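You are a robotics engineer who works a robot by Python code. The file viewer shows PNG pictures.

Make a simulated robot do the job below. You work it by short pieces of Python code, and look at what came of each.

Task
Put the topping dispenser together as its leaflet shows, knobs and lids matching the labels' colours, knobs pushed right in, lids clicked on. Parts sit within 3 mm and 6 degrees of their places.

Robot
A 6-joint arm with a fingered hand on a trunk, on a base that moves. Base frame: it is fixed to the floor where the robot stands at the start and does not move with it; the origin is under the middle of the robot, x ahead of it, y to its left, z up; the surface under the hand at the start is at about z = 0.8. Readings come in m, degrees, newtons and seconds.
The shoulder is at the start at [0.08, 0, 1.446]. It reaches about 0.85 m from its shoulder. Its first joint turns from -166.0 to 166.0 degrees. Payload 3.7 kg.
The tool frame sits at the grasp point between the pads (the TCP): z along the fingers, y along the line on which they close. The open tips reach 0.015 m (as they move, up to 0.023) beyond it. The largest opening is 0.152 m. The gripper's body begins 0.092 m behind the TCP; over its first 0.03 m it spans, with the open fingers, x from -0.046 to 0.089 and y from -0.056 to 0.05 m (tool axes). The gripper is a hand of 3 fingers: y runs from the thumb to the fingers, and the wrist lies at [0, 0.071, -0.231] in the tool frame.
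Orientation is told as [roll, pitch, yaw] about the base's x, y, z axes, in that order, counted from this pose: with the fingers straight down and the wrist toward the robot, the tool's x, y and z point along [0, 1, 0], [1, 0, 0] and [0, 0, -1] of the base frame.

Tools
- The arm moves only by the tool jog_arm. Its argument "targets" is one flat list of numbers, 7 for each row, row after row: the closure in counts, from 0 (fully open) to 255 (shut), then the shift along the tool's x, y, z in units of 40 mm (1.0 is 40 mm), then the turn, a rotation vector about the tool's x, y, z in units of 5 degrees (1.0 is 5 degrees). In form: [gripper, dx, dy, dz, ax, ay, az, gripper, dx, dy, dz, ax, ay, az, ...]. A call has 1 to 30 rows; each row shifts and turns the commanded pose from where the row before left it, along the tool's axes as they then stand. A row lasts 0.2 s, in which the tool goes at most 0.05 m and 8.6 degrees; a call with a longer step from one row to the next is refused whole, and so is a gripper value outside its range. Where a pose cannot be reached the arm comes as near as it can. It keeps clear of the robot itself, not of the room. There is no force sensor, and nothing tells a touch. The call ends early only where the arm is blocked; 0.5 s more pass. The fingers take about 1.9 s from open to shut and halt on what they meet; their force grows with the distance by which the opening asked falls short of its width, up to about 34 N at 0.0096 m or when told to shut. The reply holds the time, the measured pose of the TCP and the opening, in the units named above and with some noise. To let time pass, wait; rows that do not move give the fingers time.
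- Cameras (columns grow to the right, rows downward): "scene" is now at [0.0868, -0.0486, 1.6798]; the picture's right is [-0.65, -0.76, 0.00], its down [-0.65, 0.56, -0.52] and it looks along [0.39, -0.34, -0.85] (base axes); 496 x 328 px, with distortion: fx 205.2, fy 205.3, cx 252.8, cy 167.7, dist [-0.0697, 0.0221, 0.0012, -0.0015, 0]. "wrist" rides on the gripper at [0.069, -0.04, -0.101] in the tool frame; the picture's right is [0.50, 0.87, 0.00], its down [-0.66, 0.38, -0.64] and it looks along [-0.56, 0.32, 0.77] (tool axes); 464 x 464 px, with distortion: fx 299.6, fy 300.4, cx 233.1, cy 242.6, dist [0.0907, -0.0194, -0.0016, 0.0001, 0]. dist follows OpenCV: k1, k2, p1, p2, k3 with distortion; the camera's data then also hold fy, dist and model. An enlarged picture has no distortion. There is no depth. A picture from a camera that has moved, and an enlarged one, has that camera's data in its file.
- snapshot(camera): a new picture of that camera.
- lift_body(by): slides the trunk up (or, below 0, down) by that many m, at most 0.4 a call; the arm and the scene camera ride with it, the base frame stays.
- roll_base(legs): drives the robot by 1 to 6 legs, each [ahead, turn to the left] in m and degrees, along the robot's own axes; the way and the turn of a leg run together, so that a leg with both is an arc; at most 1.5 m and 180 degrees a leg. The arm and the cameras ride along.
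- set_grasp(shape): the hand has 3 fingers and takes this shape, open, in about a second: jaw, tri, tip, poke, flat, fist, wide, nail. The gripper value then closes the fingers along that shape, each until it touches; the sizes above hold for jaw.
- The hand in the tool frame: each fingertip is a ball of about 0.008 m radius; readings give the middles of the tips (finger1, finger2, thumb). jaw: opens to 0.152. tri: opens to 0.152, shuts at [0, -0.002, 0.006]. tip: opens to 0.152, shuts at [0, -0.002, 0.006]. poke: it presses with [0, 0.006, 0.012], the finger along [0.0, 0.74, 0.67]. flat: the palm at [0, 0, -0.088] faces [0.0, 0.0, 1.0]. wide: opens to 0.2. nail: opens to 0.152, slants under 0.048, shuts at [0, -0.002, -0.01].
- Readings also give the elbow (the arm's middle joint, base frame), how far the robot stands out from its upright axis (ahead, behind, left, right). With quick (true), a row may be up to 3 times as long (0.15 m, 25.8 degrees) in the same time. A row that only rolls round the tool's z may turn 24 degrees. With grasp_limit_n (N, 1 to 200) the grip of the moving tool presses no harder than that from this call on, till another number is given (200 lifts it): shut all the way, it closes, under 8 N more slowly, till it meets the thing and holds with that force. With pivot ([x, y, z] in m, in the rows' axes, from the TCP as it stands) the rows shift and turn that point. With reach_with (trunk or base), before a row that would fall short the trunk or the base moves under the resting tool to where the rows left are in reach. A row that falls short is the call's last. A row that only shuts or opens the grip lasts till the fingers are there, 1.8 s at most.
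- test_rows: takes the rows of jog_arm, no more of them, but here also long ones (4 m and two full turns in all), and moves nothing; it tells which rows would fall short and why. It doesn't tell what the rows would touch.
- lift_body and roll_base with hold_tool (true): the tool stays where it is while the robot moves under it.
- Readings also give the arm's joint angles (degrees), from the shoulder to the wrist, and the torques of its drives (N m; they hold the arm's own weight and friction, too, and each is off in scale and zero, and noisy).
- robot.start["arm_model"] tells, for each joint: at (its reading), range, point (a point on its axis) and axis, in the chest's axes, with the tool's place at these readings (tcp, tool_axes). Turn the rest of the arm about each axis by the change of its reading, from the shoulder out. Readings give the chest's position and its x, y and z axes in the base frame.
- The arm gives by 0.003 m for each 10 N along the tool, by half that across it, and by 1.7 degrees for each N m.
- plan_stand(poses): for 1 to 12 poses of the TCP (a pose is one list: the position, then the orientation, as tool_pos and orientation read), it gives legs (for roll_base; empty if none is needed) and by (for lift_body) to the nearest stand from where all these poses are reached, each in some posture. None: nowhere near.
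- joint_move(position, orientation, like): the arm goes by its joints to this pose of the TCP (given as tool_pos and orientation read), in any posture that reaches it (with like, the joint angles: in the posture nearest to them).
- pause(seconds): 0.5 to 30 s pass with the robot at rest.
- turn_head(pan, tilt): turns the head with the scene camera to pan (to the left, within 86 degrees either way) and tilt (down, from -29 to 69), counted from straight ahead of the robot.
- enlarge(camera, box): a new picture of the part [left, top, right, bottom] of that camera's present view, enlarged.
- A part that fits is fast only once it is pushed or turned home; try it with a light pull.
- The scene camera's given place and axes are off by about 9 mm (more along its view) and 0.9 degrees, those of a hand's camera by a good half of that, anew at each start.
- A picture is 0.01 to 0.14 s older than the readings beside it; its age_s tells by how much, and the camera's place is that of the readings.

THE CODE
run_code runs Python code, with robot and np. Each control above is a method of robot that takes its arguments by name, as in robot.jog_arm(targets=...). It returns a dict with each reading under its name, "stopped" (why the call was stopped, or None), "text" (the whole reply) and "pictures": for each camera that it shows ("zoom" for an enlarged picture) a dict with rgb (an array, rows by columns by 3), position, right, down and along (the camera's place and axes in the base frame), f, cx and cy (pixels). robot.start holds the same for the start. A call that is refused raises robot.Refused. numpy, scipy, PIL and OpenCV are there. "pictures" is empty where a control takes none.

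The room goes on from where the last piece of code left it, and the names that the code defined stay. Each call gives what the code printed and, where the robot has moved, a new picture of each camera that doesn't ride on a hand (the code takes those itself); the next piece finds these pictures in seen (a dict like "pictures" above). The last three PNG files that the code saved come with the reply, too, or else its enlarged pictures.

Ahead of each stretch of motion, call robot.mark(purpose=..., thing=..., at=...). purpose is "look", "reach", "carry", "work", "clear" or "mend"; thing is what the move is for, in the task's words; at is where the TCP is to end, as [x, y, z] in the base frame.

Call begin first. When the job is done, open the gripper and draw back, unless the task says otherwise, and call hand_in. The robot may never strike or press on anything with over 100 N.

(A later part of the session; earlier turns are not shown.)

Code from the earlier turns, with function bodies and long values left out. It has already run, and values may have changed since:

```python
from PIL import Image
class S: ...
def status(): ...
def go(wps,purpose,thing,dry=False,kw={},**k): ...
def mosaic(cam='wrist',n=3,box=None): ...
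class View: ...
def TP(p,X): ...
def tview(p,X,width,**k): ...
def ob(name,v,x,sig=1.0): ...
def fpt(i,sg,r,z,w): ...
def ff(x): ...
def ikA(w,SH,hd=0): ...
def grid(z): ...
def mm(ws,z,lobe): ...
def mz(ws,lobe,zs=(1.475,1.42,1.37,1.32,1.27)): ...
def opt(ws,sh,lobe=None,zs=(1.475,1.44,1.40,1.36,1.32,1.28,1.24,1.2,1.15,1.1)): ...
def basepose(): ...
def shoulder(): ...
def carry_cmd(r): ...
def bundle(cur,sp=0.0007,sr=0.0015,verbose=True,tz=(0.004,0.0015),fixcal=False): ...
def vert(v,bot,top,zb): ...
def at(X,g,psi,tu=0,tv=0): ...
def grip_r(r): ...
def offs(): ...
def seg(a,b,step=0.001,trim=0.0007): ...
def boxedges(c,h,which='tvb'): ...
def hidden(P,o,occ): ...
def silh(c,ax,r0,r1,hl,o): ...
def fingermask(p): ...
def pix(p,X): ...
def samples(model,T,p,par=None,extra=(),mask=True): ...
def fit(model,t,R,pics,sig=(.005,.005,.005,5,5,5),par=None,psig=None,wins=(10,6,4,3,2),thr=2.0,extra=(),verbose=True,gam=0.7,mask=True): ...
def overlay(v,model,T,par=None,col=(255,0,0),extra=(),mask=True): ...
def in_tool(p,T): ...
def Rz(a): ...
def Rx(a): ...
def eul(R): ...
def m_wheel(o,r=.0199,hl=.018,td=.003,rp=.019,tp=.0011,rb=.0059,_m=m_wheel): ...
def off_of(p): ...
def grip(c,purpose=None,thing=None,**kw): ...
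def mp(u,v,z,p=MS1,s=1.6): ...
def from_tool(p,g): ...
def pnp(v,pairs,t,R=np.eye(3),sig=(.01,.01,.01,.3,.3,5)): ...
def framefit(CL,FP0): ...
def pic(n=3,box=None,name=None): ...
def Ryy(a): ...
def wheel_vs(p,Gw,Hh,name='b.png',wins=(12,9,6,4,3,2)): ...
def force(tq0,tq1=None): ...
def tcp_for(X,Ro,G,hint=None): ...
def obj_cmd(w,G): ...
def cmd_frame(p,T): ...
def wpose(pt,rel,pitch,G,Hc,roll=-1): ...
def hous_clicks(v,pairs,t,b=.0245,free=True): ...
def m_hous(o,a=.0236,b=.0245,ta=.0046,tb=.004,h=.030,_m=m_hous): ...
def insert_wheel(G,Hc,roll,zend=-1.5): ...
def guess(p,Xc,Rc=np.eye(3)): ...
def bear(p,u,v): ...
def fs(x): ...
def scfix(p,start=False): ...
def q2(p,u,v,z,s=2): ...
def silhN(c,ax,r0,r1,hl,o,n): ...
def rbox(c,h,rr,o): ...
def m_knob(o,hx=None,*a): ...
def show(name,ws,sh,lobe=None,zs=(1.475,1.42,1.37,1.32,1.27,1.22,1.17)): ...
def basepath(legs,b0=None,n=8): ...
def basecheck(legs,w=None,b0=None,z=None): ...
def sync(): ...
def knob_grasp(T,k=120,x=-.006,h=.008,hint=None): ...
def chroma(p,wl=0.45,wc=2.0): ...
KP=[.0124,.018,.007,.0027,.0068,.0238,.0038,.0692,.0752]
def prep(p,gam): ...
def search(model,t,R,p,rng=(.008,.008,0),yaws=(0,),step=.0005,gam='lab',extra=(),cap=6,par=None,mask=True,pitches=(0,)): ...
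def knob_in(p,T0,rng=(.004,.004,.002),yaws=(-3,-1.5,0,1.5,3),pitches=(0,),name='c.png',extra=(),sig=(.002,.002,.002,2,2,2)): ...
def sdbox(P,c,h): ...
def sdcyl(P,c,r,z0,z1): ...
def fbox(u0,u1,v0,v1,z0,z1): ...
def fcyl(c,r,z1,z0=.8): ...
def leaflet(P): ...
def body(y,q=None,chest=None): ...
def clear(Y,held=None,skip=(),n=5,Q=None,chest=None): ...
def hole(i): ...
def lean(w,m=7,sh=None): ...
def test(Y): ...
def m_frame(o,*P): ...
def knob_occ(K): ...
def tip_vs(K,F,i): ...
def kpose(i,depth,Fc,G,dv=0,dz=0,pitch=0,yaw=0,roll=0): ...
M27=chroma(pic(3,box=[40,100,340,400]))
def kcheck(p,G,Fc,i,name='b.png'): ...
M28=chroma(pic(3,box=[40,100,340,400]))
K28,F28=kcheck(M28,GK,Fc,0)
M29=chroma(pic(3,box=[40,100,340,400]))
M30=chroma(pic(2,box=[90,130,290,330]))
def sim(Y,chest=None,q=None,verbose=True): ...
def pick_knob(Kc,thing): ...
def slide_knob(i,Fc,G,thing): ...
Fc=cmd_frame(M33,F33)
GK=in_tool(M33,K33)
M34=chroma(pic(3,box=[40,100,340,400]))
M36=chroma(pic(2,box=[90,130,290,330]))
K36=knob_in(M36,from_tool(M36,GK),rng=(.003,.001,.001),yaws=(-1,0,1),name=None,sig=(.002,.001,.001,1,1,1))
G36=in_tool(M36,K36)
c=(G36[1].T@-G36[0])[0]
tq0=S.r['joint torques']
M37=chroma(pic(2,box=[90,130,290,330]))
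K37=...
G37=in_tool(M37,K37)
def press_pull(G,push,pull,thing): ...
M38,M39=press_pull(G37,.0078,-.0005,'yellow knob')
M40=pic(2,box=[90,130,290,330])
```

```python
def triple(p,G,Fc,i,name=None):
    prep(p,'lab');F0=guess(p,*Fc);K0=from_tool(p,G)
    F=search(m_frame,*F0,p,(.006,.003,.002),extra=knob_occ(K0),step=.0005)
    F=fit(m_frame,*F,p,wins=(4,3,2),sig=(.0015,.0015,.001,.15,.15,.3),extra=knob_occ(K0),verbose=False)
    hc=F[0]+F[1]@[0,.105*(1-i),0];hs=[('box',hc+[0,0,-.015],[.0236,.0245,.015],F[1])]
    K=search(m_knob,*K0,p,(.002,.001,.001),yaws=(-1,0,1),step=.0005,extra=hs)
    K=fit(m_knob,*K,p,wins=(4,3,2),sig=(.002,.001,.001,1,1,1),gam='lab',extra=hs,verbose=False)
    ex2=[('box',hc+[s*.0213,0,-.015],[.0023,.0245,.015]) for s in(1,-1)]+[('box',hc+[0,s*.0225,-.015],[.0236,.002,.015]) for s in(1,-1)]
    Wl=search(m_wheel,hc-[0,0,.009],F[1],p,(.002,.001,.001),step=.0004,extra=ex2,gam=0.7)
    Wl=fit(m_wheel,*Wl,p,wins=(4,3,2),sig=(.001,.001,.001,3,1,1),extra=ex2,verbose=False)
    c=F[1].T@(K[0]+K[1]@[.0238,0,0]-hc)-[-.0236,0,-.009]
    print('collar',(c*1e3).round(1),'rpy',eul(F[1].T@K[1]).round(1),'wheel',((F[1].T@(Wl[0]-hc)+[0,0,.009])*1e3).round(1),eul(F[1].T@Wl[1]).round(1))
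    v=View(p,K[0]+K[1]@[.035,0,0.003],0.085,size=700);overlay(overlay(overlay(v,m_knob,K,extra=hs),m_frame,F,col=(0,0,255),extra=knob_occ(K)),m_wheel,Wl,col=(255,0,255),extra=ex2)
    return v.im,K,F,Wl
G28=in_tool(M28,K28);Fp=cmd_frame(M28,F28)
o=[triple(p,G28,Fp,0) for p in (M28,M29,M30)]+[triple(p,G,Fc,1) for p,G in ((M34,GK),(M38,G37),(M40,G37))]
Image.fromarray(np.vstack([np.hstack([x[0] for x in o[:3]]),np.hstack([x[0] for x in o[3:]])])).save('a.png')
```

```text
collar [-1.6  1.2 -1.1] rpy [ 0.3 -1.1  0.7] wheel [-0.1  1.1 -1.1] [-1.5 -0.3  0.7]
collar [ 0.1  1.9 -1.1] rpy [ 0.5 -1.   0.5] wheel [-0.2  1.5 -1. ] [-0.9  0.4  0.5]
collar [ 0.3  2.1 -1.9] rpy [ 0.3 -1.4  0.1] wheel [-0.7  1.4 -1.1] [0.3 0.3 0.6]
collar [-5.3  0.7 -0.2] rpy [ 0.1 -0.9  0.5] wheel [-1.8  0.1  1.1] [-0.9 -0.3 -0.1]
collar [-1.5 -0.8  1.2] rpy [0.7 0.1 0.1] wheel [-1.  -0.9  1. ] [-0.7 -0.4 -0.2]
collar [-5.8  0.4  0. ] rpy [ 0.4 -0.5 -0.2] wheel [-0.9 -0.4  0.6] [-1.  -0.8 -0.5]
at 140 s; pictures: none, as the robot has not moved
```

View /workdir/runs/start0/a.png

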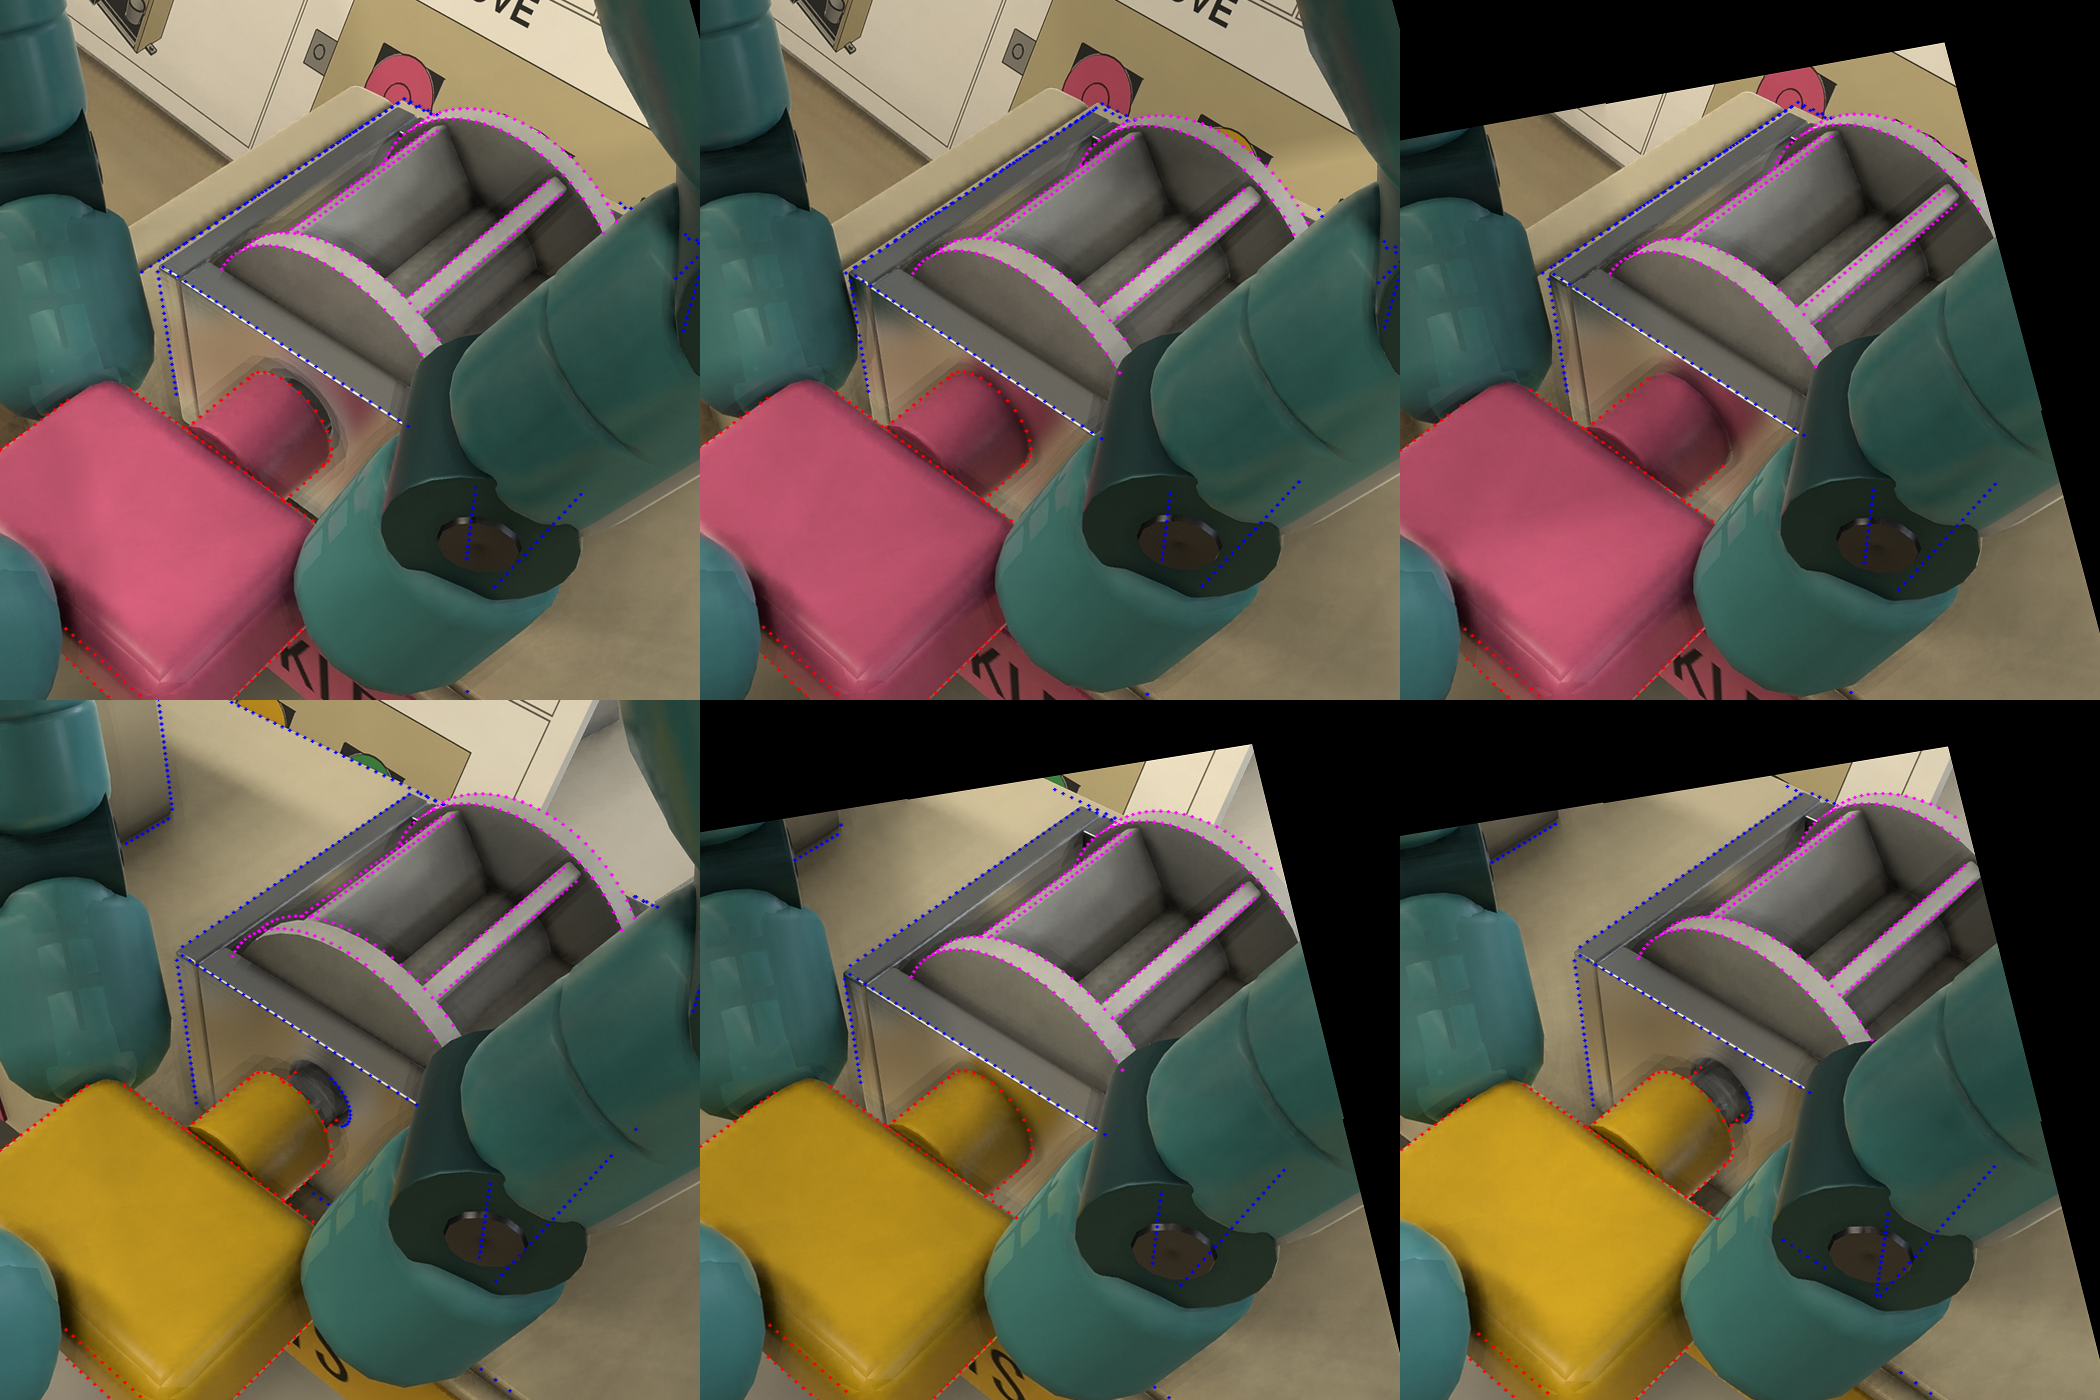

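```python
Mz=pic(1,box=[130,180,205,255])
K=o[5][1];F=o[5][2]
v=tview(Mz,G37[0]+G37[1]@[.028,0,0],0.024,size=900,gamma=0.6);v.save('a.png')
v2=tview(M27,G28[0]+G28[1]@[.0645,0,0],0.024,size=900,gamma=0.6);v2.save('b.png')
```

```text
at 140 s; pictures: a.png, b.png
```

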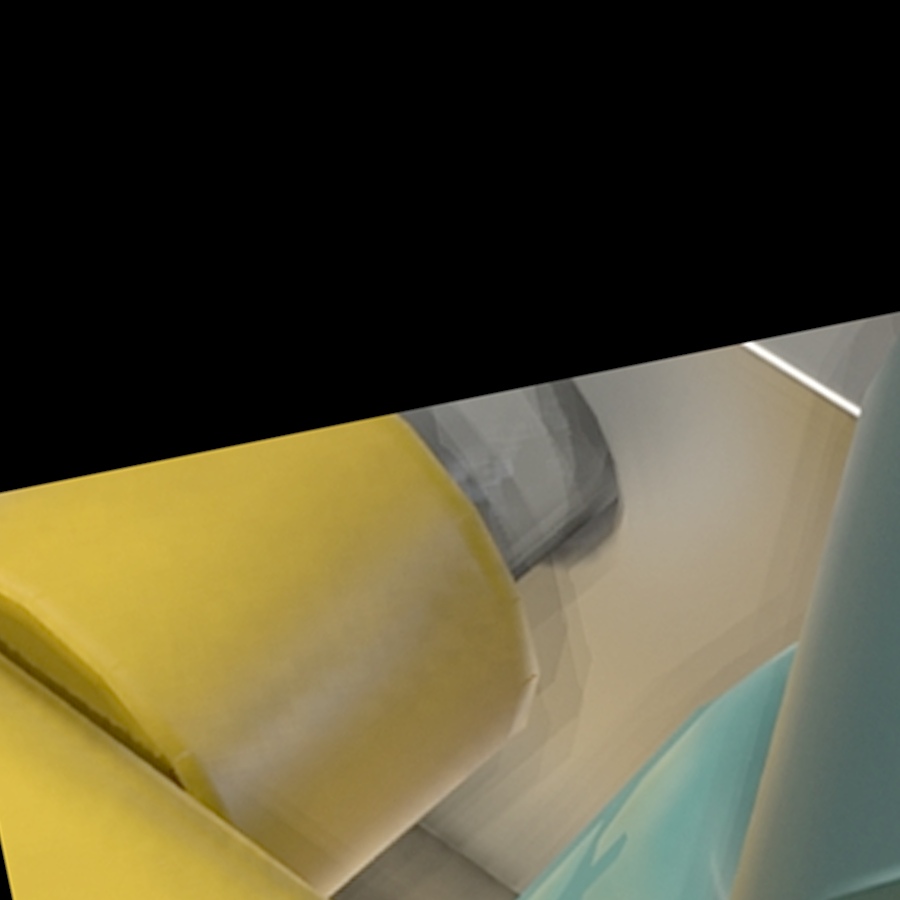

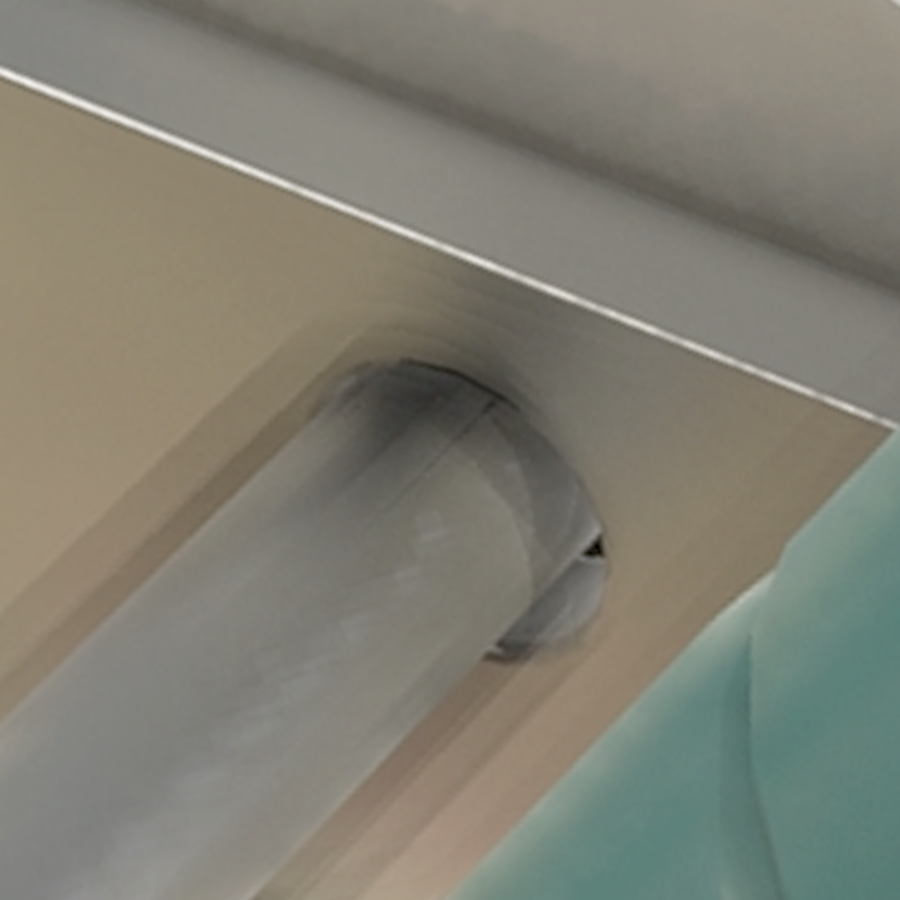

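```python
import inspect
p=pic(3);M41=p
im,K,F,Wl=triple(p,G37,Fc,1)
Image.fromarray(np.asarray(im)).save('b.png')
View(p,K[0]+K[1]@[.035,0,0.003],0.2,size=1000).save('a.png')
print(Fc,G37)
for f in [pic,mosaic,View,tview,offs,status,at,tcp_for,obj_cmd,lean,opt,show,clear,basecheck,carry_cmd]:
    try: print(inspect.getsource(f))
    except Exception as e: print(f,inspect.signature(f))
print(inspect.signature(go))
```

```text
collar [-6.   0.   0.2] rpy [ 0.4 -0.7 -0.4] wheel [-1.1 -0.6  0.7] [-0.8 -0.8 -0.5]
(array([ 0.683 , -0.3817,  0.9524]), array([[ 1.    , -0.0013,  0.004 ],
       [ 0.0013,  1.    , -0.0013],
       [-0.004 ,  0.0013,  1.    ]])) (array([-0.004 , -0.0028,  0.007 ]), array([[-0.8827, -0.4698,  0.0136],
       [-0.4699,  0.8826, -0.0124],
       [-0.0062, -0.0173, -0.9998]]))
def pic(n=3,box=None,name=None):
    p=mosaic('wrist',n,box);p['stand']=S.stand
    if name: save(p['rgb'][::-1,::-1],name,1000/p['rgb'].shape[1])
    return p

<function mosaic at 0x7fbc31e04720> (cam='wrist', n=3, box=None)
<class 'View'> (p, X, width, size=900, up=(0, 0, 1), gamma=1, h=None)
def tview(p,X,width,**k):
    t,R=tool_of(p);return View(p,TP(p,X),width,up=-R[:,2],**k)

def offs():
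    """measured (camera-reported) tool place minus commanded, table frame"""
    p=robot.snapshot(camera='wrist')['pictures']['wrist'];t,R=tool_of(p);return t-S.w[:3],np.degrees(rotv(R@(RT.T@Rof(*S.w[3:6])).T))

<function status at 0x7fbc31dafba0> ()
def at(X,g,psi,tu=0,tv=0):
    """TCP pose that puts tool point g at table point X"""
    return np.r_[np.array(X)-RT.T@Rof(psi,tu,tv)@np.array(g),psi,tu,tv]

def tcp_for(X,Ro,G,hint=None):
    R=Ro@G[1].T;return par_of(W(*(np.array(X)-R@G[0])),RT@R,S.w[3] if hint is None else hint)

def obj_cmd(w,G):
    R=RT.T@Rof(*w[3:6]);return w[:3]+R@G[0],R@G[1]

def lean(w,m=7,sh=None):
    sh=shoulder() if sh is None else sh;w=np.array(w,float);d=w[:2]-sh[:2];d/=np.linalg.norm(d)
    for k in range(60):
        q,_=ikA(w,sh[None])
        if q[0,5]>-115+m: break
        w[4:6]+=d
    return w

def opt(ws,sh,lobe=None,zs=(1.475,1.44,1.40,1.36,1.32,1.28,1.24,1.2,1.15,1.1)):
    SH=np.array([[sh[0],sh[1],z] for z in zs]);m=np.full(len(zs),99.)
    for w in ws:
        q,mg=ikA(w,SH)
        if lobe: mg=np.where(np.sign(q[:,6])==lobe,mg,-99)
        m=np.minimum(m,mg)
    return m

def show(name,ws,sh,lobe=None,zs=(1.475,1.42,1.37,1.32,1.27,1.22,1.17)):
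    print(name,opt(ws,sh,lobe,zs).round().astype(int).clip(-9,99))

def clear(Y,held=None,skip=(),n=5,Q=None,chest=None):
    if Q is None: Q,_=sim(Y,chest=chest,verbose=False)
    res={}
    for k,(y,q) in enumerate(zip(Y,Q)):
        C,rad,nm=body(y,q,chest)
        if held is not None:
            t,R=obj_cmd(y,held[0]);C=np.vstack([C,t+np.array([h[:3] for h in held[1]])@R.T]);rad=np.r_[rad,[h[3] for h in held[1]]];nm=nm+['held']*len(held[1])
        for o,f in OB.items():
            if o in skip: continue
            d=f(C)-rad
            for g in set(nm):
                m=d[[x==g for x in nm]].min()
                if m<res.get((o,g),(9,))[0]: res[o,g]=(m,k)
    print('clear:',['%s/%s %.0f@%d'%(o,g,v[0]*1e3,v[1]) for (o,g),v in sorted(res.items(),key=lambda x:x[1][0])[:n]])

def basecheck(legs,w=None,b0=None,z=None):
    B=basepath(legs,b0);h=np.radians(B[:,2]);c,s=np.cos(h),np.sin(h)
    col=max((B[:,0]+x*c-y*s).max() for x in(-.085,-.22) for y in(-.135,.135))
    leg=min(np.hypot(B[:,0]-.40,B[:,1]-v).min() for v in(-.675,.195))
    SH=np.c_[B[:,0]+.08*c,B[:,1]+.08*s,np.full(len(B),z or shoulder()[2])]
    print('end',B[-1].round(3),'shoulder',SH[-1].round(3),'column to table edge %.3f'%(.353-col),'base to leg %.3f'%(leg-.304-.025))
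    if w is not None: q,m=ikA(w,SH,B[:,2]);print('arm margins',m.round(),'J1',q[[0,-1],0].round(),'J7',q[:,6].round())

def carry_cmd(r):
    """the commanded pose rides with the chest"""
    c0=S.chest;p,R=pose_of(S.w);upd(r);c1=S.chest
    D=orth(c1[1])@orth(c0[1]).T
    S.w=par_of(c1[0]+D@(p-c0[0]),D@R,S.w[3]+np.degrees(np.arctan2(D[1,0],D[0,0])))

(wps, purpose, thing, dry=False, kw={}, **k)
at 140 s; pictures: b.png, a.png
```

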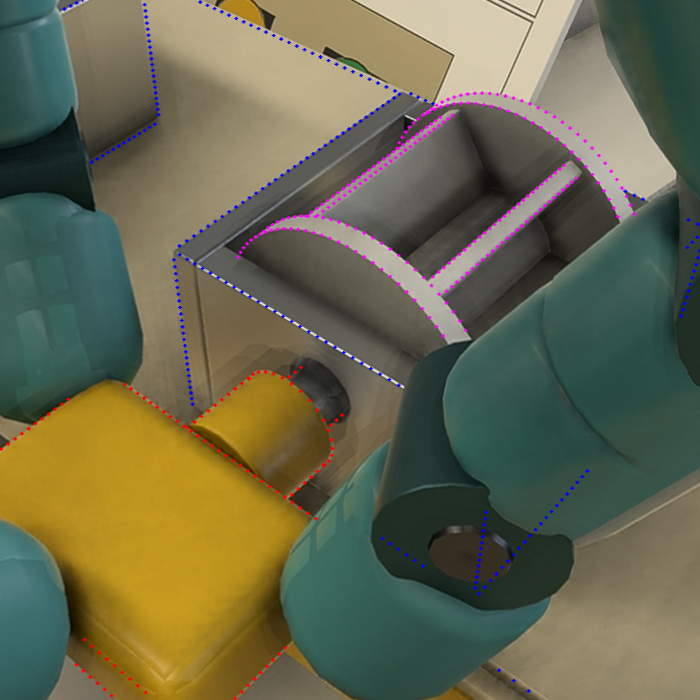

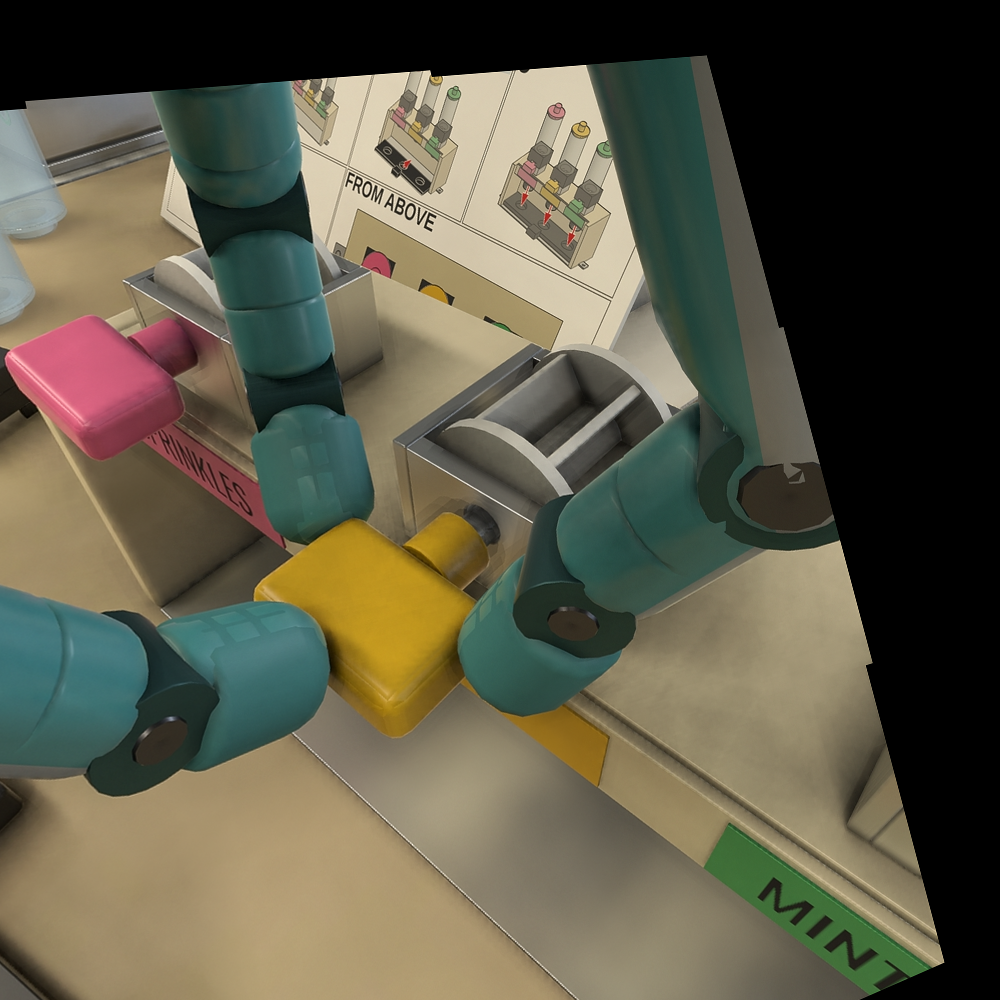

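```python
t,R=obj_cmd(S.w,G37);print(t,eul(R))
col=t+R@[.0238,0,0]
def kp2(out,dz=-.0006,dv=-.0002,pitch=0.8,yaw=0.2):
    R2=R@Rz(yaw)@Ryy(pitch);c=col+np.array([.006-out,dv,dz])
    return tcp_for(c-R2@[.0238,0,0],R2,G37)
print(kp2(.022),kp2(.006),kp2(0))
tq=S.r['joint torques']
go([np.r_[kp2(.022),194,.008]],'mend','yellow knob',blend=0.3,wmax=1);print(force(tq))
go([np.r_[kp2(.005),194,.006]],'work','yellow knob',blend=0.3,wmax=1);print(force(tq))
p=pic(3,box=[60,60,400,400]);M42=p
im,K,F,Wl=triple(p,G37,Fc,1)
Image.fromarray(np.asarray(im)).save('b.png')
```

```text
[ 0.6294 -0.3816  0.9434] [ 0.6493  0.3279 -0.1486]
[  0.6087  -0.3813   0.9503 118.094   -1.4804  -0.3437] [  0.6247  -0.3813   0.9503 118.094   -1.4804  -0.3437] [  0.6307  -0.3813   0.9503 118.094   -1.4804  -0.3437]
rows 3 ikerr 0.0000 margins [124.  59.  31. 127.  23.  53.] maxstep [0. 1. 1. 0. 0. 0.] elbow minz 1.13 qend [ -40.   -7.  116.  -37.  -92. -119.]
elbow x min 0.073
cmd [  0.6087  -0.3813   0.9503 118.094   -1.4804  -0.3437] meas-cmd mm/deg [-0.5  1.3 -1.2 -0.1  0.   0.4] width 0.0392 q [ -40.3   -7.3  116.1  -36.7  -92.5 -119.1] 
tips [[0.0123, 0.0071, 0.001], [-0.0252, 0.0151, 0.0058], [0.0003, -0.0279, 0.0057]] chest [ 0.2663 -0.3004  1.4734] tq [0.49, 2.9, 1.64, 6.08, -0.86, 0.54, 0.0] out [0.397, 0.268, 0.304, 0.304]
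[0.7 0.5 0.5]
rows 4 ikerr 0.0000 margins [124.  59.  31. 127.  23.  52.] maxstep [0. 1. 1. 0. 0. 0.] elbow minz 1.13 qend [ -40.   -5.  113.  -37.  -92. -120.]
elbow x min 0.073
cmd [  0.6257  -0.3813   0.9503 118.094   -1.4804  -0.3437] meas-cmd mm/deg [ 0.7  0.7 -0.4 -0.1  0.   0.4] width 0.0393 q [ -40.    -4.2  113.1  -36.6  -92.5 -119.4] 
tips [[0.0123, 0.0071, 0.001], [-0.0245, 0.0142, 0.0061], [0.0003, -0.0279, 0.0057]] chest [ 0.266  -0.3005  1.4734] tq [0.18, 3.69, 1.96, 6.19, -0.71, 0.65, 0.09] out [0.412, 0.268, 0.304, 0.304]
[-0.  -0.4  0.2]
collar [-5.3  0.7 -0. ] rpy [ 0.5 -0.1  0.1] wheel [-0.9 -0.2  0.6] [-0.8 -1.1  0.1]
at 143 s; pictures: scene, b.png
```

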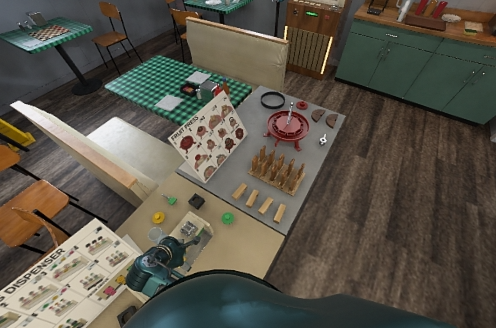

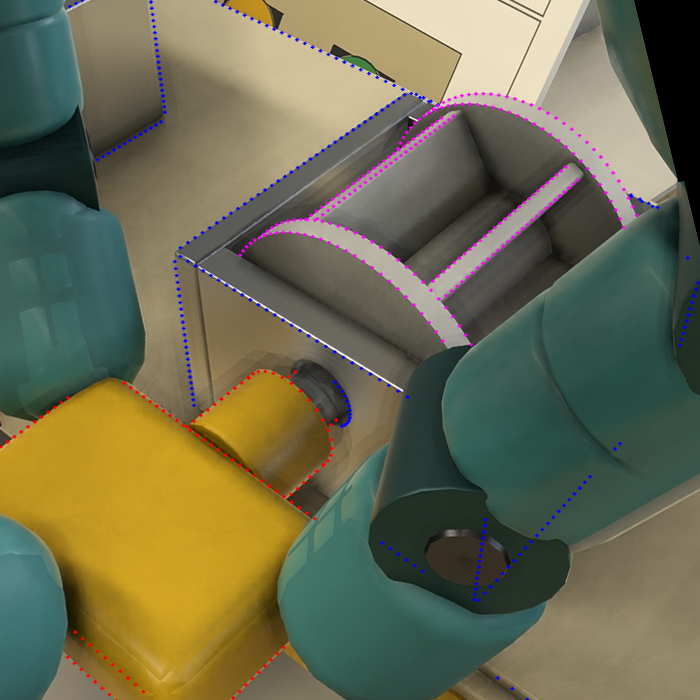

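```python
tq=S.r['joint torques']
go([np.r_[kp2(-.0005),194,.003],np.r_[kp2(-.007),194,.002]],'work','yellow knob',blend=0.3,wmax=1);print(force(tq))
p=pic(3,box=[60,60,400,400]);M43=p
im,K,F,Wl=triple(p,G37,Fc,1)
Image.fromarray(np.asarray(im)).save('b.png')
```

```text
rows 6 ikerr 0.0000 margins [124.  62.  34. 127.  23.  52.] maxstep [0. 0. 0. 0. 0. 0.] elbow minz 1.13 qend [ -40.   -2.  111.  -37.  -92. -120.]
elbow x min 0.086
cmd [  0.6377  -0.3813   0.9503 118.094   -1.4804  -0.3437] meas-cmd mm/deg [-5.1  1.9  1.1 -0.1 -0.2  0.1] width 0.0372 q [ -39.7   -2.7  111.5  -36.5  -92.4 -119.7] 
tips [[0.0124, 0.0062, 0.0022], [-0.0233, 0.0133, 0.0044], [0.0004, -0.0255, 0.0051]] chest [ 0.2643 -0.3005  1.4726] tq [0.51, 6.61, 1.41, 6.24, -0.62, 2.2, 0.43] out [0.417, 0.268, 0.304, 0.304]
[-6.2  1.7  2.6]
collar [-0.6  0.7 -0.2] rpy [0.7 0.5 0.8] wheel [ 0.4  0.4 -0.4] [-0.6 -0.3  0.2]
at 144 s; pictures: scene, b.png
```

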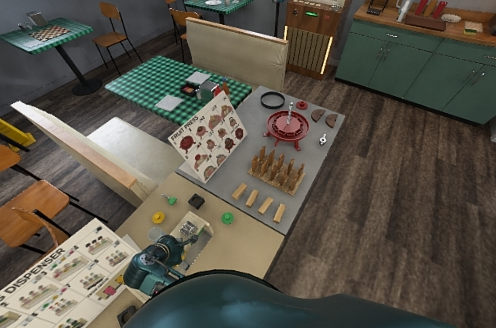

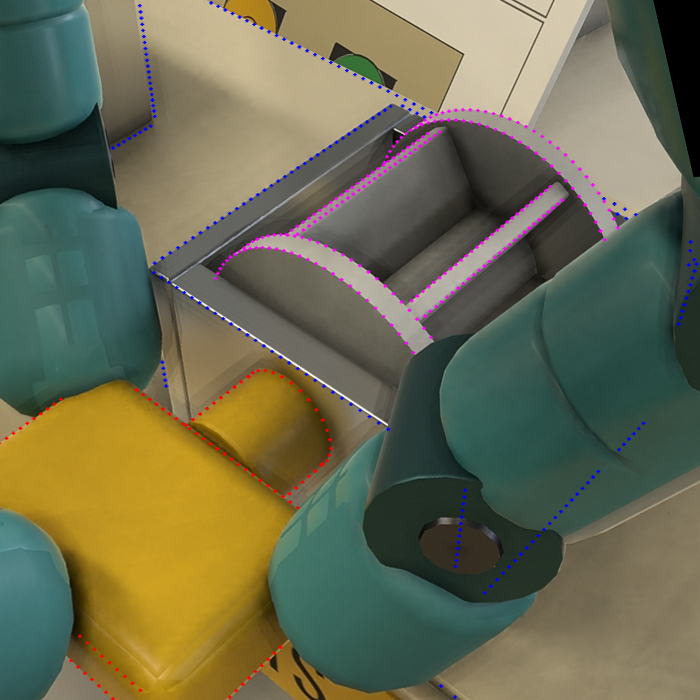

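```python
go([np.r_[kp2(-.0105),194,.002]],'work','yellow knob',blend=0.3,wmax=1);print(force(tq))
a=pic(2,box=[60,60,400,400])
go([np.r_[kp2(.0025),194,.003]],'work','yellow knob',blend=0.3,wmax=1);print(force(tq))
p=pic(3,box=[60,60,400,400]);M44=p
im0,K,F,Wl=triple(a,G37,Fc,1)
im,K,F,Wl=triple(p,G37,Fc,1)
Image.fromarray(np.hstack([np.asarray(im0),np.asarray(im)])).save('b.png')
```

```text
rows 3 ikerr 0.0000 margins [124.  64.  36. 127.  23.  52.] maxstep [0. 0. 0. 0. 0. 0.] elbow minz 1.13 qend [ -39.   -2.  110.  -37.  -92. -120.]
elbow x min 0.096
cmd [  0.6412  -0.3813   0.9503 118.094   -1.4804  -0.3437] meas-cmd mm/deg [-3.5  1.8  0.3 -0.  -0.   0.2] width 0.036 q [ -39.7   -2.   110.6  -36.4  -92.1 -119.7] 
tips [[0.0174, 0.0102, 0.004], [-0.0223, 0.0118, 0.0047], [-0.0002, -0.0243, 0.0056]] chest [ 0.265  -0.3004  1.4738] tq [0.54, 6.42, 1.79, 6.54, -0.89, 1.7, 0.25] out [0.42, 0.268, 0.304, 0.304]
[-3.9  1.8 -0.2]
rows 5 ikerr 0.0000 margins [124.  62.  35. 127.  23.  52.] maxstep [0. 0. 1. 0. 0. 0.] elbow minz 1.13 qend [ -40.   -4.  112.  -37.  -92. -120.]
elbow x min 0.089
cmd [  0.6282  -0.3813   0.9503 118.094   -1.4804  -0.3437] meas-cmd mm/deg [ 1.9  1.7  0.  -0.1  0.1  0.3] width 0.0345 q [ -40.    -3.7  112.5  -36.6  -92.3 -119.4] 
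tips [[0.0201, 0.012, 0.0059], [-0.023, 0.0122, 0.0056], [-0.0004, -0.0245, 0.0061]] chest [ 0.2656 -0.3011  1.4723] tq [0.11, 3.38, 1.53, 6.44, -0.75, 0.52, 0.06] out [0.413, 0.268, 0.304, 0.304]
[ 0.7 -0.3 -0.9]
collar [ 4.6  2.  -1.6] rpy [0.3 0.7 0.9] wheel [-0.   0.4 -0.4] [-0.8 -0.7 -0.7]
collar [-4.   2.2 -1.8] rpy [0.7 0.9 0.9] wheel [-1.2 -0.2  0.6] [-0.8 -1.   0. ]
at 147 s; pictures: scene, b.png
```

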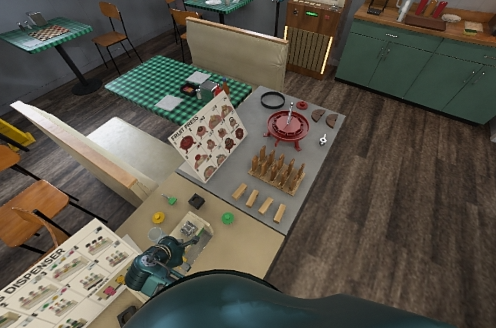

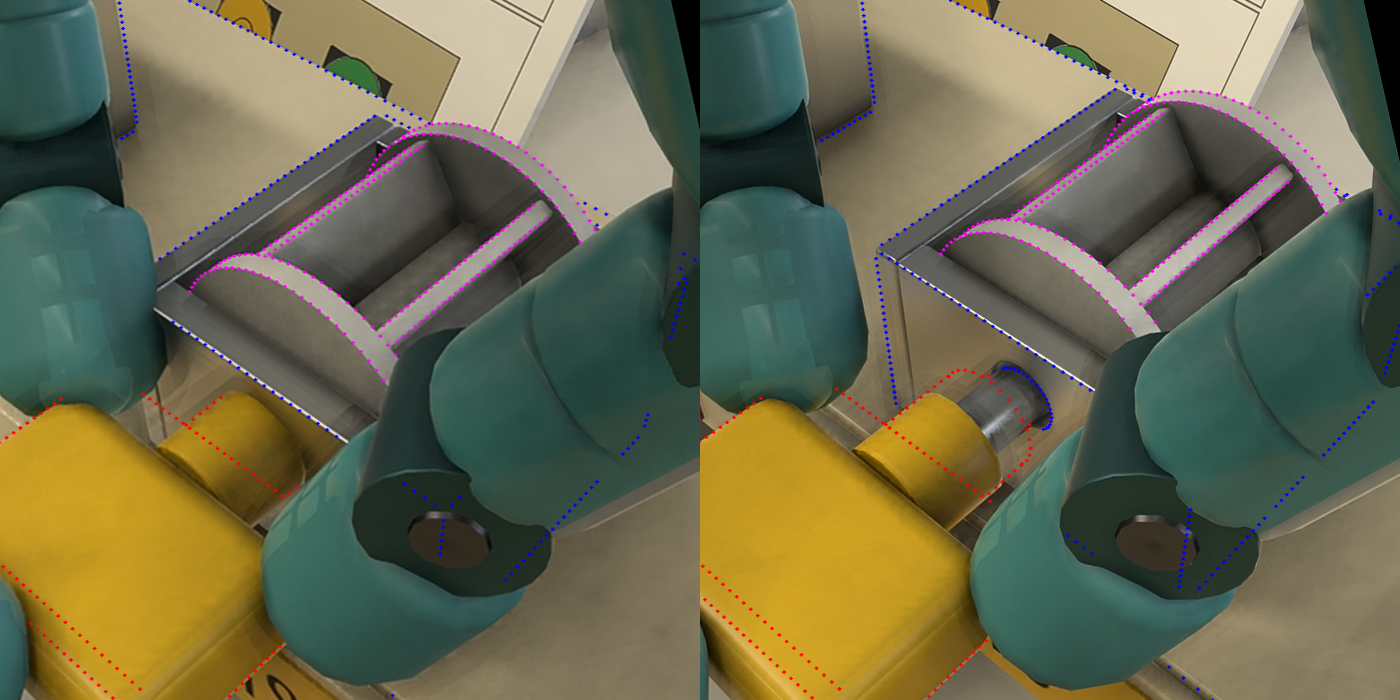

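```python
ims=[]
for q in (M42,M43,a,M44):
    prep(q,'lab');F0=guess(q,*Fc);K0=from_tool(q,G37)
    Fq=search(m_frame,*F0,q,(.006,.003,.002),extra=knob_occ(K0),step=.0005)
    Fq=fit(m_frame,*Fq,q,wins=(4,3,2),sig=(.0015,.0015,.001,.15,.15,.3),extra=knob_occ(K0),verbose=False)
    v=View(q,Fq[0]+[-.008,0.005,-.002],0.065,size=700,gamma=0.8);ims.append(np.asarray(v.im))
Image.fromarray(np.vstack([np.hstack(ims[:2]),np.hstack(ims[2:])])).save('a.png')
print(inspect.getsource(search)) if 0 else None
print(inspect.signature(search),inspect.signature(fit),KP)
```

```text
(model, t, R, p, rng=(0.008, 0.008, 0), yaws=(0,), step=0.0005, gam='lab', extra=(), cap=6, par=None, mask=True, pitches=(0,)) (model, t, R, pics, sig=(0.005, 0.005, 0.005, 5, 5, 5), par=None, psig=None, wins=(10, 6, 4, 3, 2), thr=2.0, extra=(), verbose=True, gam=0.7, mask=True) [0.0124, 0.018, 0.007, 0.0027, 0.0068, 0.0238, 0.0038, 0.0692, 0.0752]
at 147 s; pictures: a.png
```

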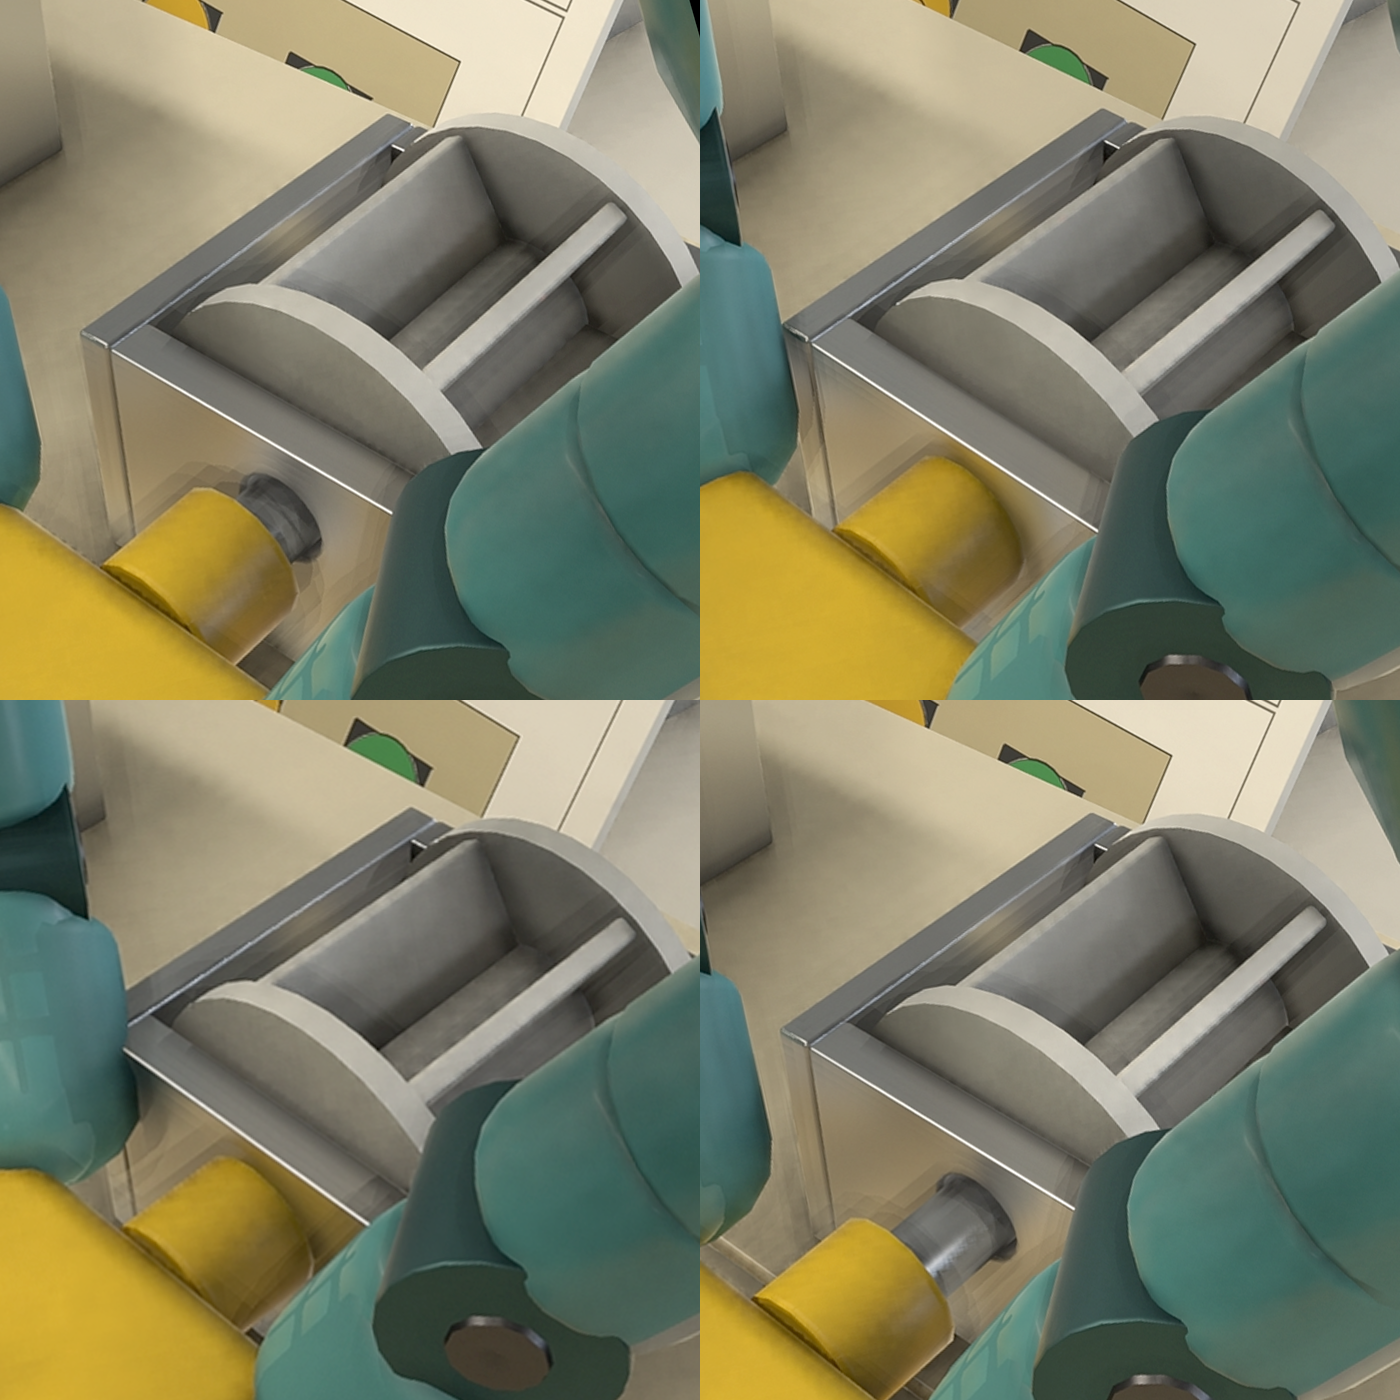

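```python
p=M44
hs=[('box',F[0]+[0,0,-.015],[.0236,.0245,.015],F[1])]
K0=from_tool(p,G37);K0=(K0[0]+K0[1]@[-.007,0,0],K0[1])
K=knob_in(p,K0,rng=(.003,.0015,.0015),yaws=(-2,-1,0,1,2),pitches=(-1,0,1),extra=hs,sig=(.002,.001,.001,1,1,1))
c=F[1].T@(K[0]+K[1]@[.0238,0,0]-F[0])-[-.0236,0,-.009];print(c*1e3,eul(F[1].T@K[1]))
G44=in_tool(p,K);print(G44[0],G37[0]);print(cmd_frame(p,K)[0],cmd_frame(p,F)[0],Fc[0])
```

```text
fit [ 0.626  -0.3816  0.9431] shift mm [-0.  -0.1  0.4] turn [-0.4 -0.8  0.2] +- [0.2 0.2 0.3 0.7 0.6 0.4]  n 105/148 med 0.37
rpy [ 0.4041 -0.6262 -0.9061] in hand [0.0028 0.0014 0.0082]
[-9.3469  1.4649 -0.9389] [ 0.3844 -0.922  -0.825 ]
[0.0028 0.0014 0.0082] [-0.004  -0.0028  0.007 ]
[ 0.625  -0.3814  0.9422] [ 0.6817 -0.3831  0.9522] [ 0.683  -0.3817  0.9524]
at 147 s; pictures: c.png
```

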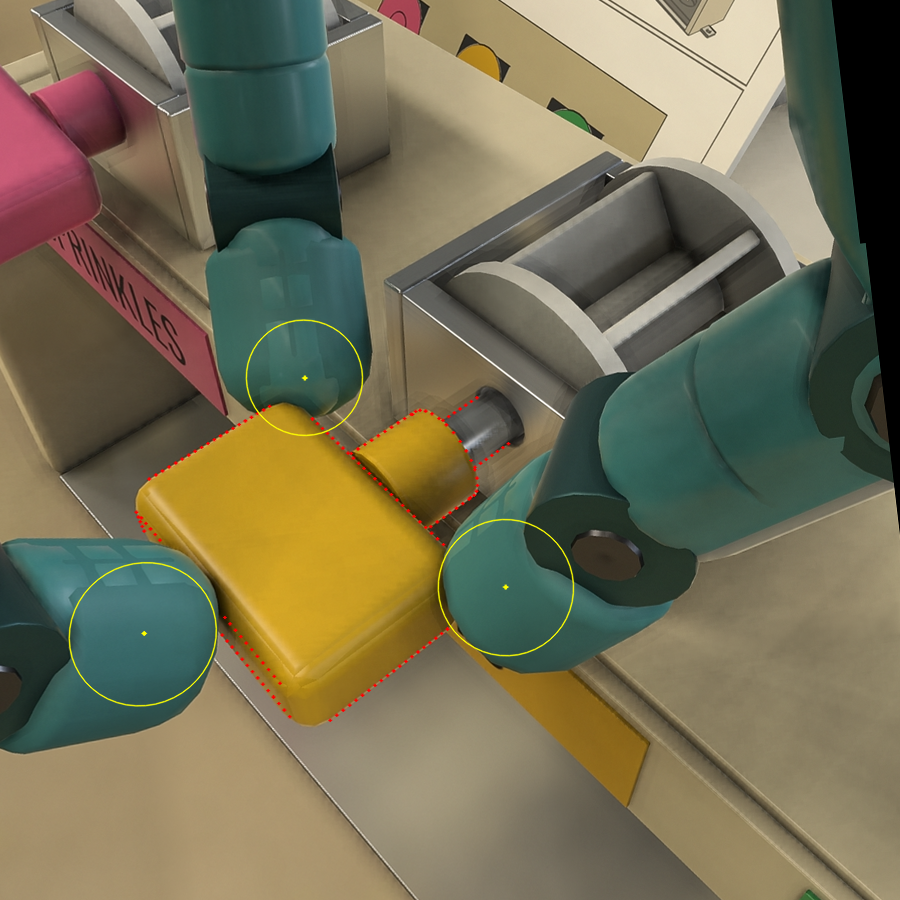

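```python
w0=np.array([0.586,-0.3822,0.9522,118.1,-1.0,-0.34])
grip(168,'mend','yellow knob',grasp_limit_n=200)
go([np.r_[w0,168,.03]],'mend','yellow knob',blend=0.3)
grip(255)
tq=S.r['joint torques']
go([np.r_[w0+[.012,0,0,0,0,0],255,.012],np.r_[w0+[.024,0,0,0,0,0],255,.004]],'work','yellow knob',blend=0.3);print(force(tq))
p=pic(3);M45=p
F0=guess(p,*Fc);View(p,F0[0]+[-.045,0,-.005],0.14,size=1000).save('a.png')
```

```text
cmd [  0.6282  -0.3813   0.9503 118.094   -1.4804  -0.3437] meas-cmd mm/deg [ 1.8  1.7 -0.1 -0.1  0.1  0.3] width 0.0525 q [ -40.    -3.7  112.5  -36.6  -92.4 -119.4] 
tips [[0.0288, 0.0169, 0.0063], [-0.0297, 0.0164, 0.0061], [0.0, -0.0341, 0.0055]] chest [ 0.2656 -0.301   1.4724] tq [0.46, 4.27, 2.12, 6.35, -0.77, 0.57, 0.03] out [0.418, 0.268, 0.304, 0.304]
rows 3 ikerr 0.0000 margins [123.  55.  27. 127.  23.  52.] maxstep [0. 3. 4. 0. 0. 0.] elbow minz 1.13 qend [ -41.  -11.  120.  -37.  -92. -119.]
elbow x min 0.055
cmd [  0.586   -0.3822   0.9522 118.1     -1.      -0.34  ] meas-cmd mm/deg [ 1.2  1.2  2.3 -0.2 -0.1 -0.2] width 0.0525 q [ -41.1  -11.   120.1  -37.4  -92.8 -118.6] 
tips [[0.0288, 0.0169, 0.0063], [-0.0297, 0.0164, 0.0061], [0.0, -0.0341, 0.0055]] chest [ 0.2656 -0.301   1.4724] tq [0.14, 2.82, 1.35, 5.79, -0.59, 0.37, 0.0] out [0.383, 0.268, 0.304, 0.304]
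cmd [  0.586   -0.3822   0.9522 118.1     -1.      -0.34  ] meas-cmd mm/deg [ 1.4  1.2  2.1 -0.2 -0.1 -0.1] width 0.0 q [ -41.1  -10.9  120.   -37.4  -92.9 -118.7] 
tips [[0.0079, 0.0048, 0.007], [-0.0095, 0.0044, 0.0078], [0.0002, -0.0056, 0.0068]] chest [ 0.2656 -0.3011  1.4724] tq [0.54, 2.62, 1.84, 6.04, -0.7, 0.5, 0.03] out [0.366, 0.268, 0.304, 0.304]
rows 5 ikerr 0.0000 margins [123.  56.  28. 127.  23.  53.] maxstep [0. 1. 1. 0. 0. 0.] elbow minz 1.13 qend [ -40.   -7.  117.  -37.  -92. -119.]
elbow x min 0.055
cmd [  0.61    -0.3822   0.9522 118.1     -1.      -0.34  ] meas-cmd mm/deg [-0.1  1.7 -0.1 -0.2 -0.1 -0.1] width 0.0 q [ -40.6   -7.2  116.3  -37.2  -92.6 -119. ] 
tips [[0.006, 0.003, 0.0058], [-0.0061, 0.0026, 0.0065], [0.0002, -0.0056, 0.0068]] chest [ 0.2659 -0.301   1.4724] tq [-0.07, 2.78, 1.7, 5.9, -0.72, 0.66, 0.11] out [0.384, 0.268, 0.304, 0.304]
[-0.8 -0.3  0.8]
at 153 s; pictures: scene, a.png
```

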